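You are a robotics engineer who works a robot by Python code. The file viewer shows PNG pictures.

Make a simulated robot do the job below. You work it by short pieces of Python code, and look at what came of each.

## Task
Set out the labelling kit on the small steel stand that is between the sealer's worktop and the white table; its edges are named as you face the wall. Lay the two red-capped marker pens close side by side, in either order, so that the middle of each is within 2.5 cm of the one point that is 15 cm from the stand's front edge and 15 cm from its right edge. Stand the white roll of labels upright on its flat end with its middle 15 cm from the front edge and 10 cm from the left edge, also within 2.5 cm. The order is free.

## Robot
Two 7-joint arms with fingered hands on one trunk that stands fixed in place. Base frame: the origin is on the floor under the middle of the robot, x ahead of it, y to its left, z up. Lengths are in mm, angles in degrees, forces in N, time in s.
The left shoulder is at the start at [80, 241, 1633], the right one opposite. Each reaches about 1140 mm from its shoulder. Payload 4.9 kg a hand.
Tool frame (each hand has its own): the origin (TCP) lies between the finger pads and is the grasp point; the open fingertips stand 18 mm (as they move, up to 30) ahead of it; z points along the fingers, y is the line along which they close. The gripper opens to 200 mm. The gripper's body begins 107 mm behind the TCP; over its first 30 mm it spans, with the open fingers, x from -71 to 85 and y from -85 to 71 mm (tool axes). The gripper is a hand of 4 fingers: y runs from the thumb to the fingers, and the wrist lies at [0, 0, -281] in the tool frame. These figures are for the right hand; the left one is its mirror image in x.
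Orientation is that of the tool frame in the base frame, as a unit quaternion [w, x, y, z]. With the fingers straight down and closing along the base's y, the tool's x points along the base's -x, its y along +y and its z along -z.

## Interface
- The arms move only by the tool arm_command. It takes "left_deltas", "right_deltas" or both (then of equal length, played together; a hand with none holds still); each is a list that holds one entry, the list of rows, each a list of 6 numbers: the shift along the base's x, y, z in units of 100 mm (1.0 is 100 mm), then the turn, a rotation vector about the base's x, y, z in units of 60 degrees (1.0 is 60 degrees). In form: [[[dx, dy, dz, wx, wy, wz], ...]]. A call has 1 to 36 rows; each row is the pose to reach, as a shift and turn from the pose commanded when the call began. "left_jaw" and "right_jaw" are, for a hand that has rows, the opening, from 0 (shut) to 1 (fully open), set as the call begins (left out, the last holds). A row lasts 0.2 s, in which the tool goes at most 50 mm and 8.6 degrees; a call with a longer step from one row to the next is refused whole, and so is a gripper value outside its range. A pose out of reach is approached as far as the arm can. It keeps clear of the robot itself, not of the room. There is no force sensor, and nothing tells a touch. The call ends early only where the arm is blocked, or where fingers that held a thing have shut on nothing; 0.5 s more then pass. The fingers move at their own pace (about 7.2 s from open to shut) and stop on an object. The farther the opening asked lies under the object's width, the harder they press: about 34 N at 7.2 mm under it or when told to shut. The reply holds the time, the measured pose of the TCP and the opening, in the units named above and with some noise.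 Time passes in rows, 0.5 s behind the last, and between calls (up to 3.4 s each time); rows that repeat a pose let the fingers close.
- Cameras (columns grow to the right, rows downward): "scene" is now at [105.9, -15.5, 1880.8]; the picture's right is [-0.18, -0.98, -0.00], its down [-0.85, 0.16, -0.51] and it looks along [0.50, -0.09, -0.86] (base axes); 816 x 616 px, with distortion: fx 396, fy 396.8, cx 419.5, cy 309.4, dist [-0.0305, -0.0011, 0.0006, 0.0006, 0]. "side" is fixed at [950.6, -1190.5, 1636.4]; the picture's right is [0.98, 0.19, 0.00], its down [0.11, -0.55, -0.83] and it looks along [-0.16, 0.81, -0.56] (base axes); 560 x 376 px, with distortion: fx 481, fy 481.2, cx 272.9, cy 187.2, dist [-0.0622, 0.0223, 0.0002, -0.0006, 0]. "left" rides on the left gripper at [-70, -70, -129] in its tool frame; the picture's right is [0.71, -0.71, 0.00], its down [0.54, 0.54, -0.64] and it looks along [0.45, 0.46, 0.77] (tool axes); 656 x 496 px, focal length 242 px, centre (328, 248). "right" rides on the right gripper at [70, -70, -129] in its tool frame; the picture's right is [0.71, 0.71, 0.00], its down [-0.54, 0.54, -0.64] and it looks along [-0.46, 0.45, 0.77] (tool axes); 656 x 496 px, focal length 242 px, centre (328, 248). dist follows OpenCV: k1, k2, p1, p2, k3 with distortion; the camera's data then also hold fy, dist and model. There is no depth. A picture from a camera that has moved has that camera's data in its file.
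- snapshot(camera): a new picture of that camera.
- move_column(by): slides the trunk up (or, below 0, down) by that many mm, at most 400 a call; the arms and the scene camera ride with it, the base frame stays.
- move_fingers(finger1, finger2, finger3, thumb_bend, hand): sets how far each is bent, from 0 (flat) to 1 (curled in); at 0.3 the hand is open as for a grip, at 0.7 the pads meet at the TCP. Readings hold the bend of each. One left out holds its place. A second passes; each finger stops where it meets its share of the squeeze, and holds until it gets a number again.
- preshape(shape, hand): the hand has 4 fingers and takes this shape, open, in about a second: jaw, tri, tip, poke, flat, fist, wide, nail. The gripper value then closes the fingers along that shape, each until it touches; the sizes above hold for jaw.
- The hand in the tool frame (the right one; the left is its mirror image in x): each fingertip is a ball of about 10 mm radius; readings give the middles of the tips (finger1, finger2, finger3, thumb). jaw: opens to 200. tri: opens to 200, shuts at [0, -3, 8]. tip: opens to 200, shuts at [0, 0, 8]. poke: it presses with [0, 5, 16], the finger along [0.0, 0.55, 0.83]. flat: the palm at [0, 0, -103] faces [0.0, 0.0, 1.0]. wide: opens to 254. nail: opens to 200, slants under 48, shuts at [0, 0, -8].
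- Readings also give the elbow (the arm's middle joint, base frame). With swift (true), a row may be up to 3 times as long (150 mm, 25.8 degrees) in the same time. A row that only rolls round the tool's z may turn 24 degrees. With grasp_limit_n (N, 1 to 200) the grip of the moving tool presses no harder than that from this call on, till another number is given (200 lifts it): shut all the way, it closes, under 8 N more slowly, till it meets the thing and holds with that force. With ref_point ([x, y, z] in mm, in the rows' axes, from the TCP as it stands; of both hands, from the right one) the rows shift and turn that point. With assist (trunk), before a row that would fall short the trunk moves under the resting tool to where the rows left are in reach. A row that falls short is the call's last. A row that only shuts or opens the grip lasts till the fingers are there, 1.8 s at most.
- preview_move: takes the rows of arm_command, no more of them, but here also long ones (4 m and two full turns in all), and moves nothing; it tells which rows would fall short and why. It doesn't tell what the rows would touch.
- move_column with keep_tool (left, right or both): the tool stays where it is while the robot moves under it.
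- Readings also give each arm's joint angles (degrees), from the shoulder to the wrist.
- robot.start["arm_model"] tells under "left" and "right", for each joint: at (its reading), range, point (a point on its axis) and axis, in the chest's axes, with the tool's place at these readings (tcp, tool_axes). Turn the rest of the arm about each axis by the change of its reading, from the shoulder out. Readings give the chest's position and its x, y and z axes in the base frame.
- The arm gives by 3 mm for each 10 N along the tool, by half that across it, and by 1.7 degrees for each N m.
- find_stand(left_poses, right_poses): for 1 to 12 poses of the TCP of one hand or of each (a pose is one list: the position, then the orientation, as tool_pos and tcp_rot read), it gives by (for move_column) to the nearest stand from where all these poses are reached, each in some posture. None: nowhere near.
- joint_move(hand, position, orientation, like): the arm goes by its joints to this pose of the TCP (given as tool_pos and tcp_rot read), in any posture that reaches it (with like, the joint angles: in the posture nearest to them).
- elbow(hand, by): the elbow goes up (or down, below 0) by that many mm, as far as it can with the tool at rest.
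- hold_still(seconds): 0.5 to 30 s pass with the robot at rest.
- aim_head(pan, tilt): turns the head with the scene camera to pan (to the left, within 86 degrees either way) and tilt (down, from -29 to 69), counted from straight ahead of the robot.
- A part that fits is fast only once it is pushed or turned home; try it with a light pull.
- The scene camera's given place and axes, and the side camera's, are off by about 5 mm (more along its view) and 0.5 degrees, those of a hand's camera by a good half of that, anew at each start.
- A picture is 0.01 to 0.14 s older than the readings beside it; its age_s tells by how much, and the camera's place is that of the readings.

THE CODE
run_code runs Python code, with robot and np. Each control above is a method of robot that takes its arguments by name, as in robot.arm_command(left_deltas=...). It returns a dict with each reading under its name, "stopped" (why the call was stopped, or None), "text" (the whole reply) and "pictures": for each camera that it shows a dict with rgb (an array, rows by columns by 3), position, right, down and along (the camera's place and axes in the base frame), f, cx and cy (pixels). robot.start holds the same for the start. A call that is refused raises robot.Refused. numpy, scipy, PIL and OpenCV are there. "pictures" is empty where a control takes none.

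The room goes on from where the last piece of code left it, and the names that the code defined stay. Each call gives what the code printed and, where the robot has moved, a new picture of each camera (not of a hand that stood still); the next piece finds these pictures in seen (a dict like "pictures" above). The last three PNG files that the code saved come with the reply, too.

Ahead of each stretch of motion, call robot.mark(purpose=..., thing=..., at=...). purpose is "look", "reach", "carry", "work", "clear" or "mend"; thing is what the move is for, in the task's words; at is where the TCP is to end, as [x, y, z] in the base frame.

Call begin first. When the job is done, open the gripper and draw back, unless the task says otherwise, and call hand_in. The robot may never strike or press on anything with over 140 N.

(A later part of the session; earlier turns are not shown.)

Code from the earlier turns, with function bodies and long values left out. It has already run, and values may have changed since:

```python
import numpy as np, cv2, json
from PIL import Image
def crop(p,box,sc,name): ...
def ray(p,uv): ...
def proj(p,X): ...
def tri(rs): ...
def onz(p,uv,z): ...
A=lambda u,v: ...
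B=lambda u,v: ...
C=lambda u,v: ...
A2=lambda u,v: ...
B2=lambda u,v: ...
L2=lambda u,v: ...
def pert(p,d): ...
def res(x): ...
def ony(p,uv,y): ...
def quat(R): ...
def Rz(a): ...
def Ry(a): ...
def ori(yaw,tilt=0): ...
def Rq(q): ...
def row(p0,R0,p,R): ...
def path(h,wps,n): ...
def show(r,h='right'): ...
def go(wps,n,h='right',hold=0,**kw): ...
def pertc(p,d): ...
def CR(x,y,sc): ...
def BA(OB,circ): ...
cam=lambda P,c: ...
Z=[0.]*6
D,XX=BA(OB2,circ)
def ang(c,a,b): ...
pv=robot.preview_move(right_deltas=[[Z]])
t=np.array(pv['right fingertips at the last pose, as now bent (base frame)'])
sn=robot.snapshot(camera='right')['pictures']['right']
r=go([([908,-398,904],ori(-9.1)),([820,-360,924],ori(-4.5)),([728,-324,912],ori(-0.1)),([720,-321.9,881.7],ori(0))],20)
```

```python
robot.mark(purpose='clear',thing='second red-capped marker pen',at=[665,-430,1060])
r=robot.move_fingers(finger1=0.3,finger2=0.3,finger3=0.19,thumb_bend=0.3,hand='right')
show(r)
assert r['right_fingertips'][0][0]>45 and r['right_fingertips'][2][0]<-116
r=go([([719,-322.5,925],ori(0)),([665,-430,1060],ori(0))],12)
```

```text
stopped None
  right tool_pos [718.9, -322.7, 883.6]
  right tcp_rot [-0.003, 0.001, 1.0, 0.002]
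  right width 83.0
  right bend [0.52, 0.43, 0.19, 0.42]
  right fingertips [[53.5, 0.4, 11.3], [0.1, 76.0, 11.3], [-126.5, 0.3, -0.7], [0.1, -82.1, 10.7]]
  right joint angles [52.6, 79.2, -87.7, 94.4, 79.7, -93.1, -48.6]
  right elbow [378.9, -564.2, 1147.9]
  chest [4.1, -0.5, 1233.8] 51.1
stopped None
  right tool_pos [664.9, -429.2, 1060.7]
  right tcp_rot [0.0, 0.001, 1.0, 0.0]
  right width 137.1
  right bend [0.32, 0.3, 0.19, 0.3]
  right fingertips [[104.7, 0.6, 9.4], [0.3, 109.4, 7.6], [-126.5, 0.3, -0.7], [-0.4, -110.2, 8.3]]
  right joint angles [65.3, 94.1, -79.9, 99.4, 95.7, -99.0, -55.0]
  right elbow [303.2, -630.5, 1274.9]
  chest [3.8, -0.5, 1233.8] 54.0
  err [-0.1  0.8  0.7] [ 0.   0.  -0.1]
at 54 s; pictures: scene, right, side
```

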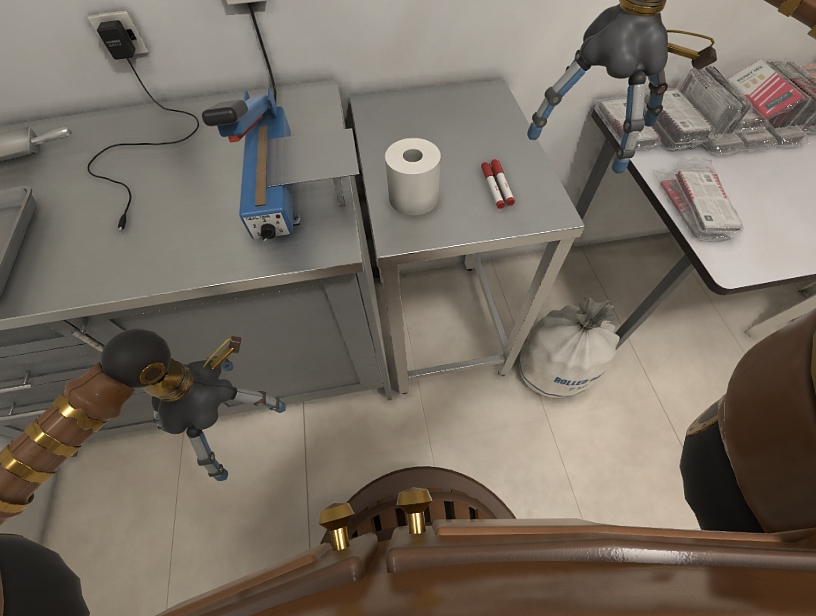

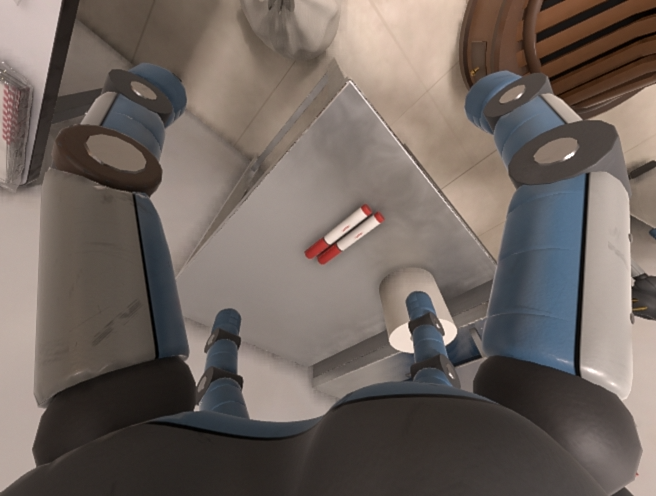

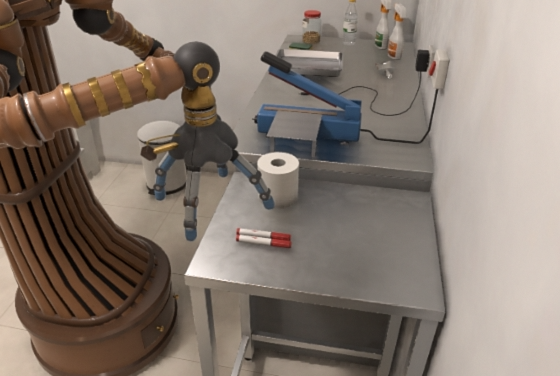

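```python
PF=dict(seen)
PG={k:robot.snapshot(camera=k)['pictures'][k] for k in('scene','side','right')}
from scipy import ndimage as ndi
c=cam(PG,'scene');im=c['rgb'].astype(int)
fx=(XX['FR'][0]+XX['FL'][0])/2;ry=XX['FR'][1];ly=XX['FL'][1]
roll=tri([ray(c,(413.3,155)),ray(cam(PG,'side'),(278,162))])[0];print('roll: front',roll[0]-fx,'left',ly-roll[1])
# top-down view at pen-axis height from the hand camera
xs=np.arange(850,650,-.25);ys=np.arange(-210,-410,-.25)
G=np.stack([*np.meshgrid(xs,ys,indexing='ij'),np.full((800,800),873.2)],-1)
outs=[]
for k in('right','scene'):
    cc=cam(PG,k);uv=proj(cc,G.reshape(-1,3)).reshape(800,800,2).astype(np.float32)
    o=cv2.remap(cc['rgb'],uv[...,0],uv[...,1],cv2.INTER_CUBIC)
    ctr=(int((-210-(ry+150))*4),int((850-(fx+150))*4));cv2.circle(o,ctr,100,(0,255,0),1);cv2.circle(o,ctr,3,(0,255,0),-1);outs.append(o)
Image.fromarray(np.hstack(outs)).save('a.png')
cr=cam(PG,'right')
for a,b in [((381,216),(322,260)),((368,208),(308,254))]:
    m=(onz(cr,a,873.2)+onz(cr,b,873.2))/2;print('pen: front',m[0]-fx,'right',m[1]-ry)
```

```text
roll: front 151.3680438736734 left 102.33487777624826
pen: front 144.81244168448063 right 159.46829360939535
pen: front 150.9381416532308 right 133.50241261446206
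at 54 s; pictures: a.png
```

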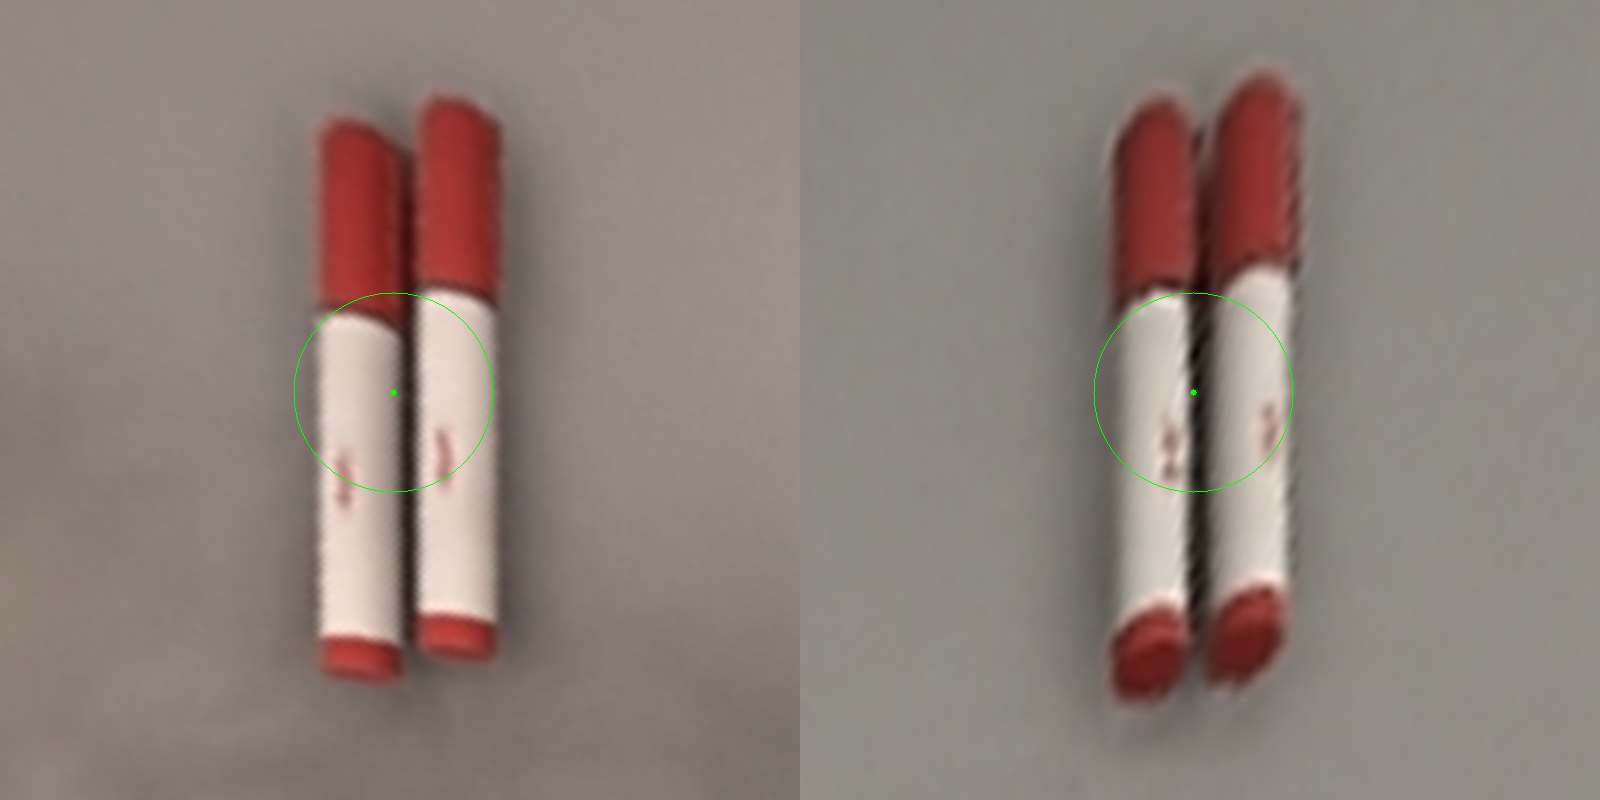

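Request:
hand_in()

```text
Handed in.
```

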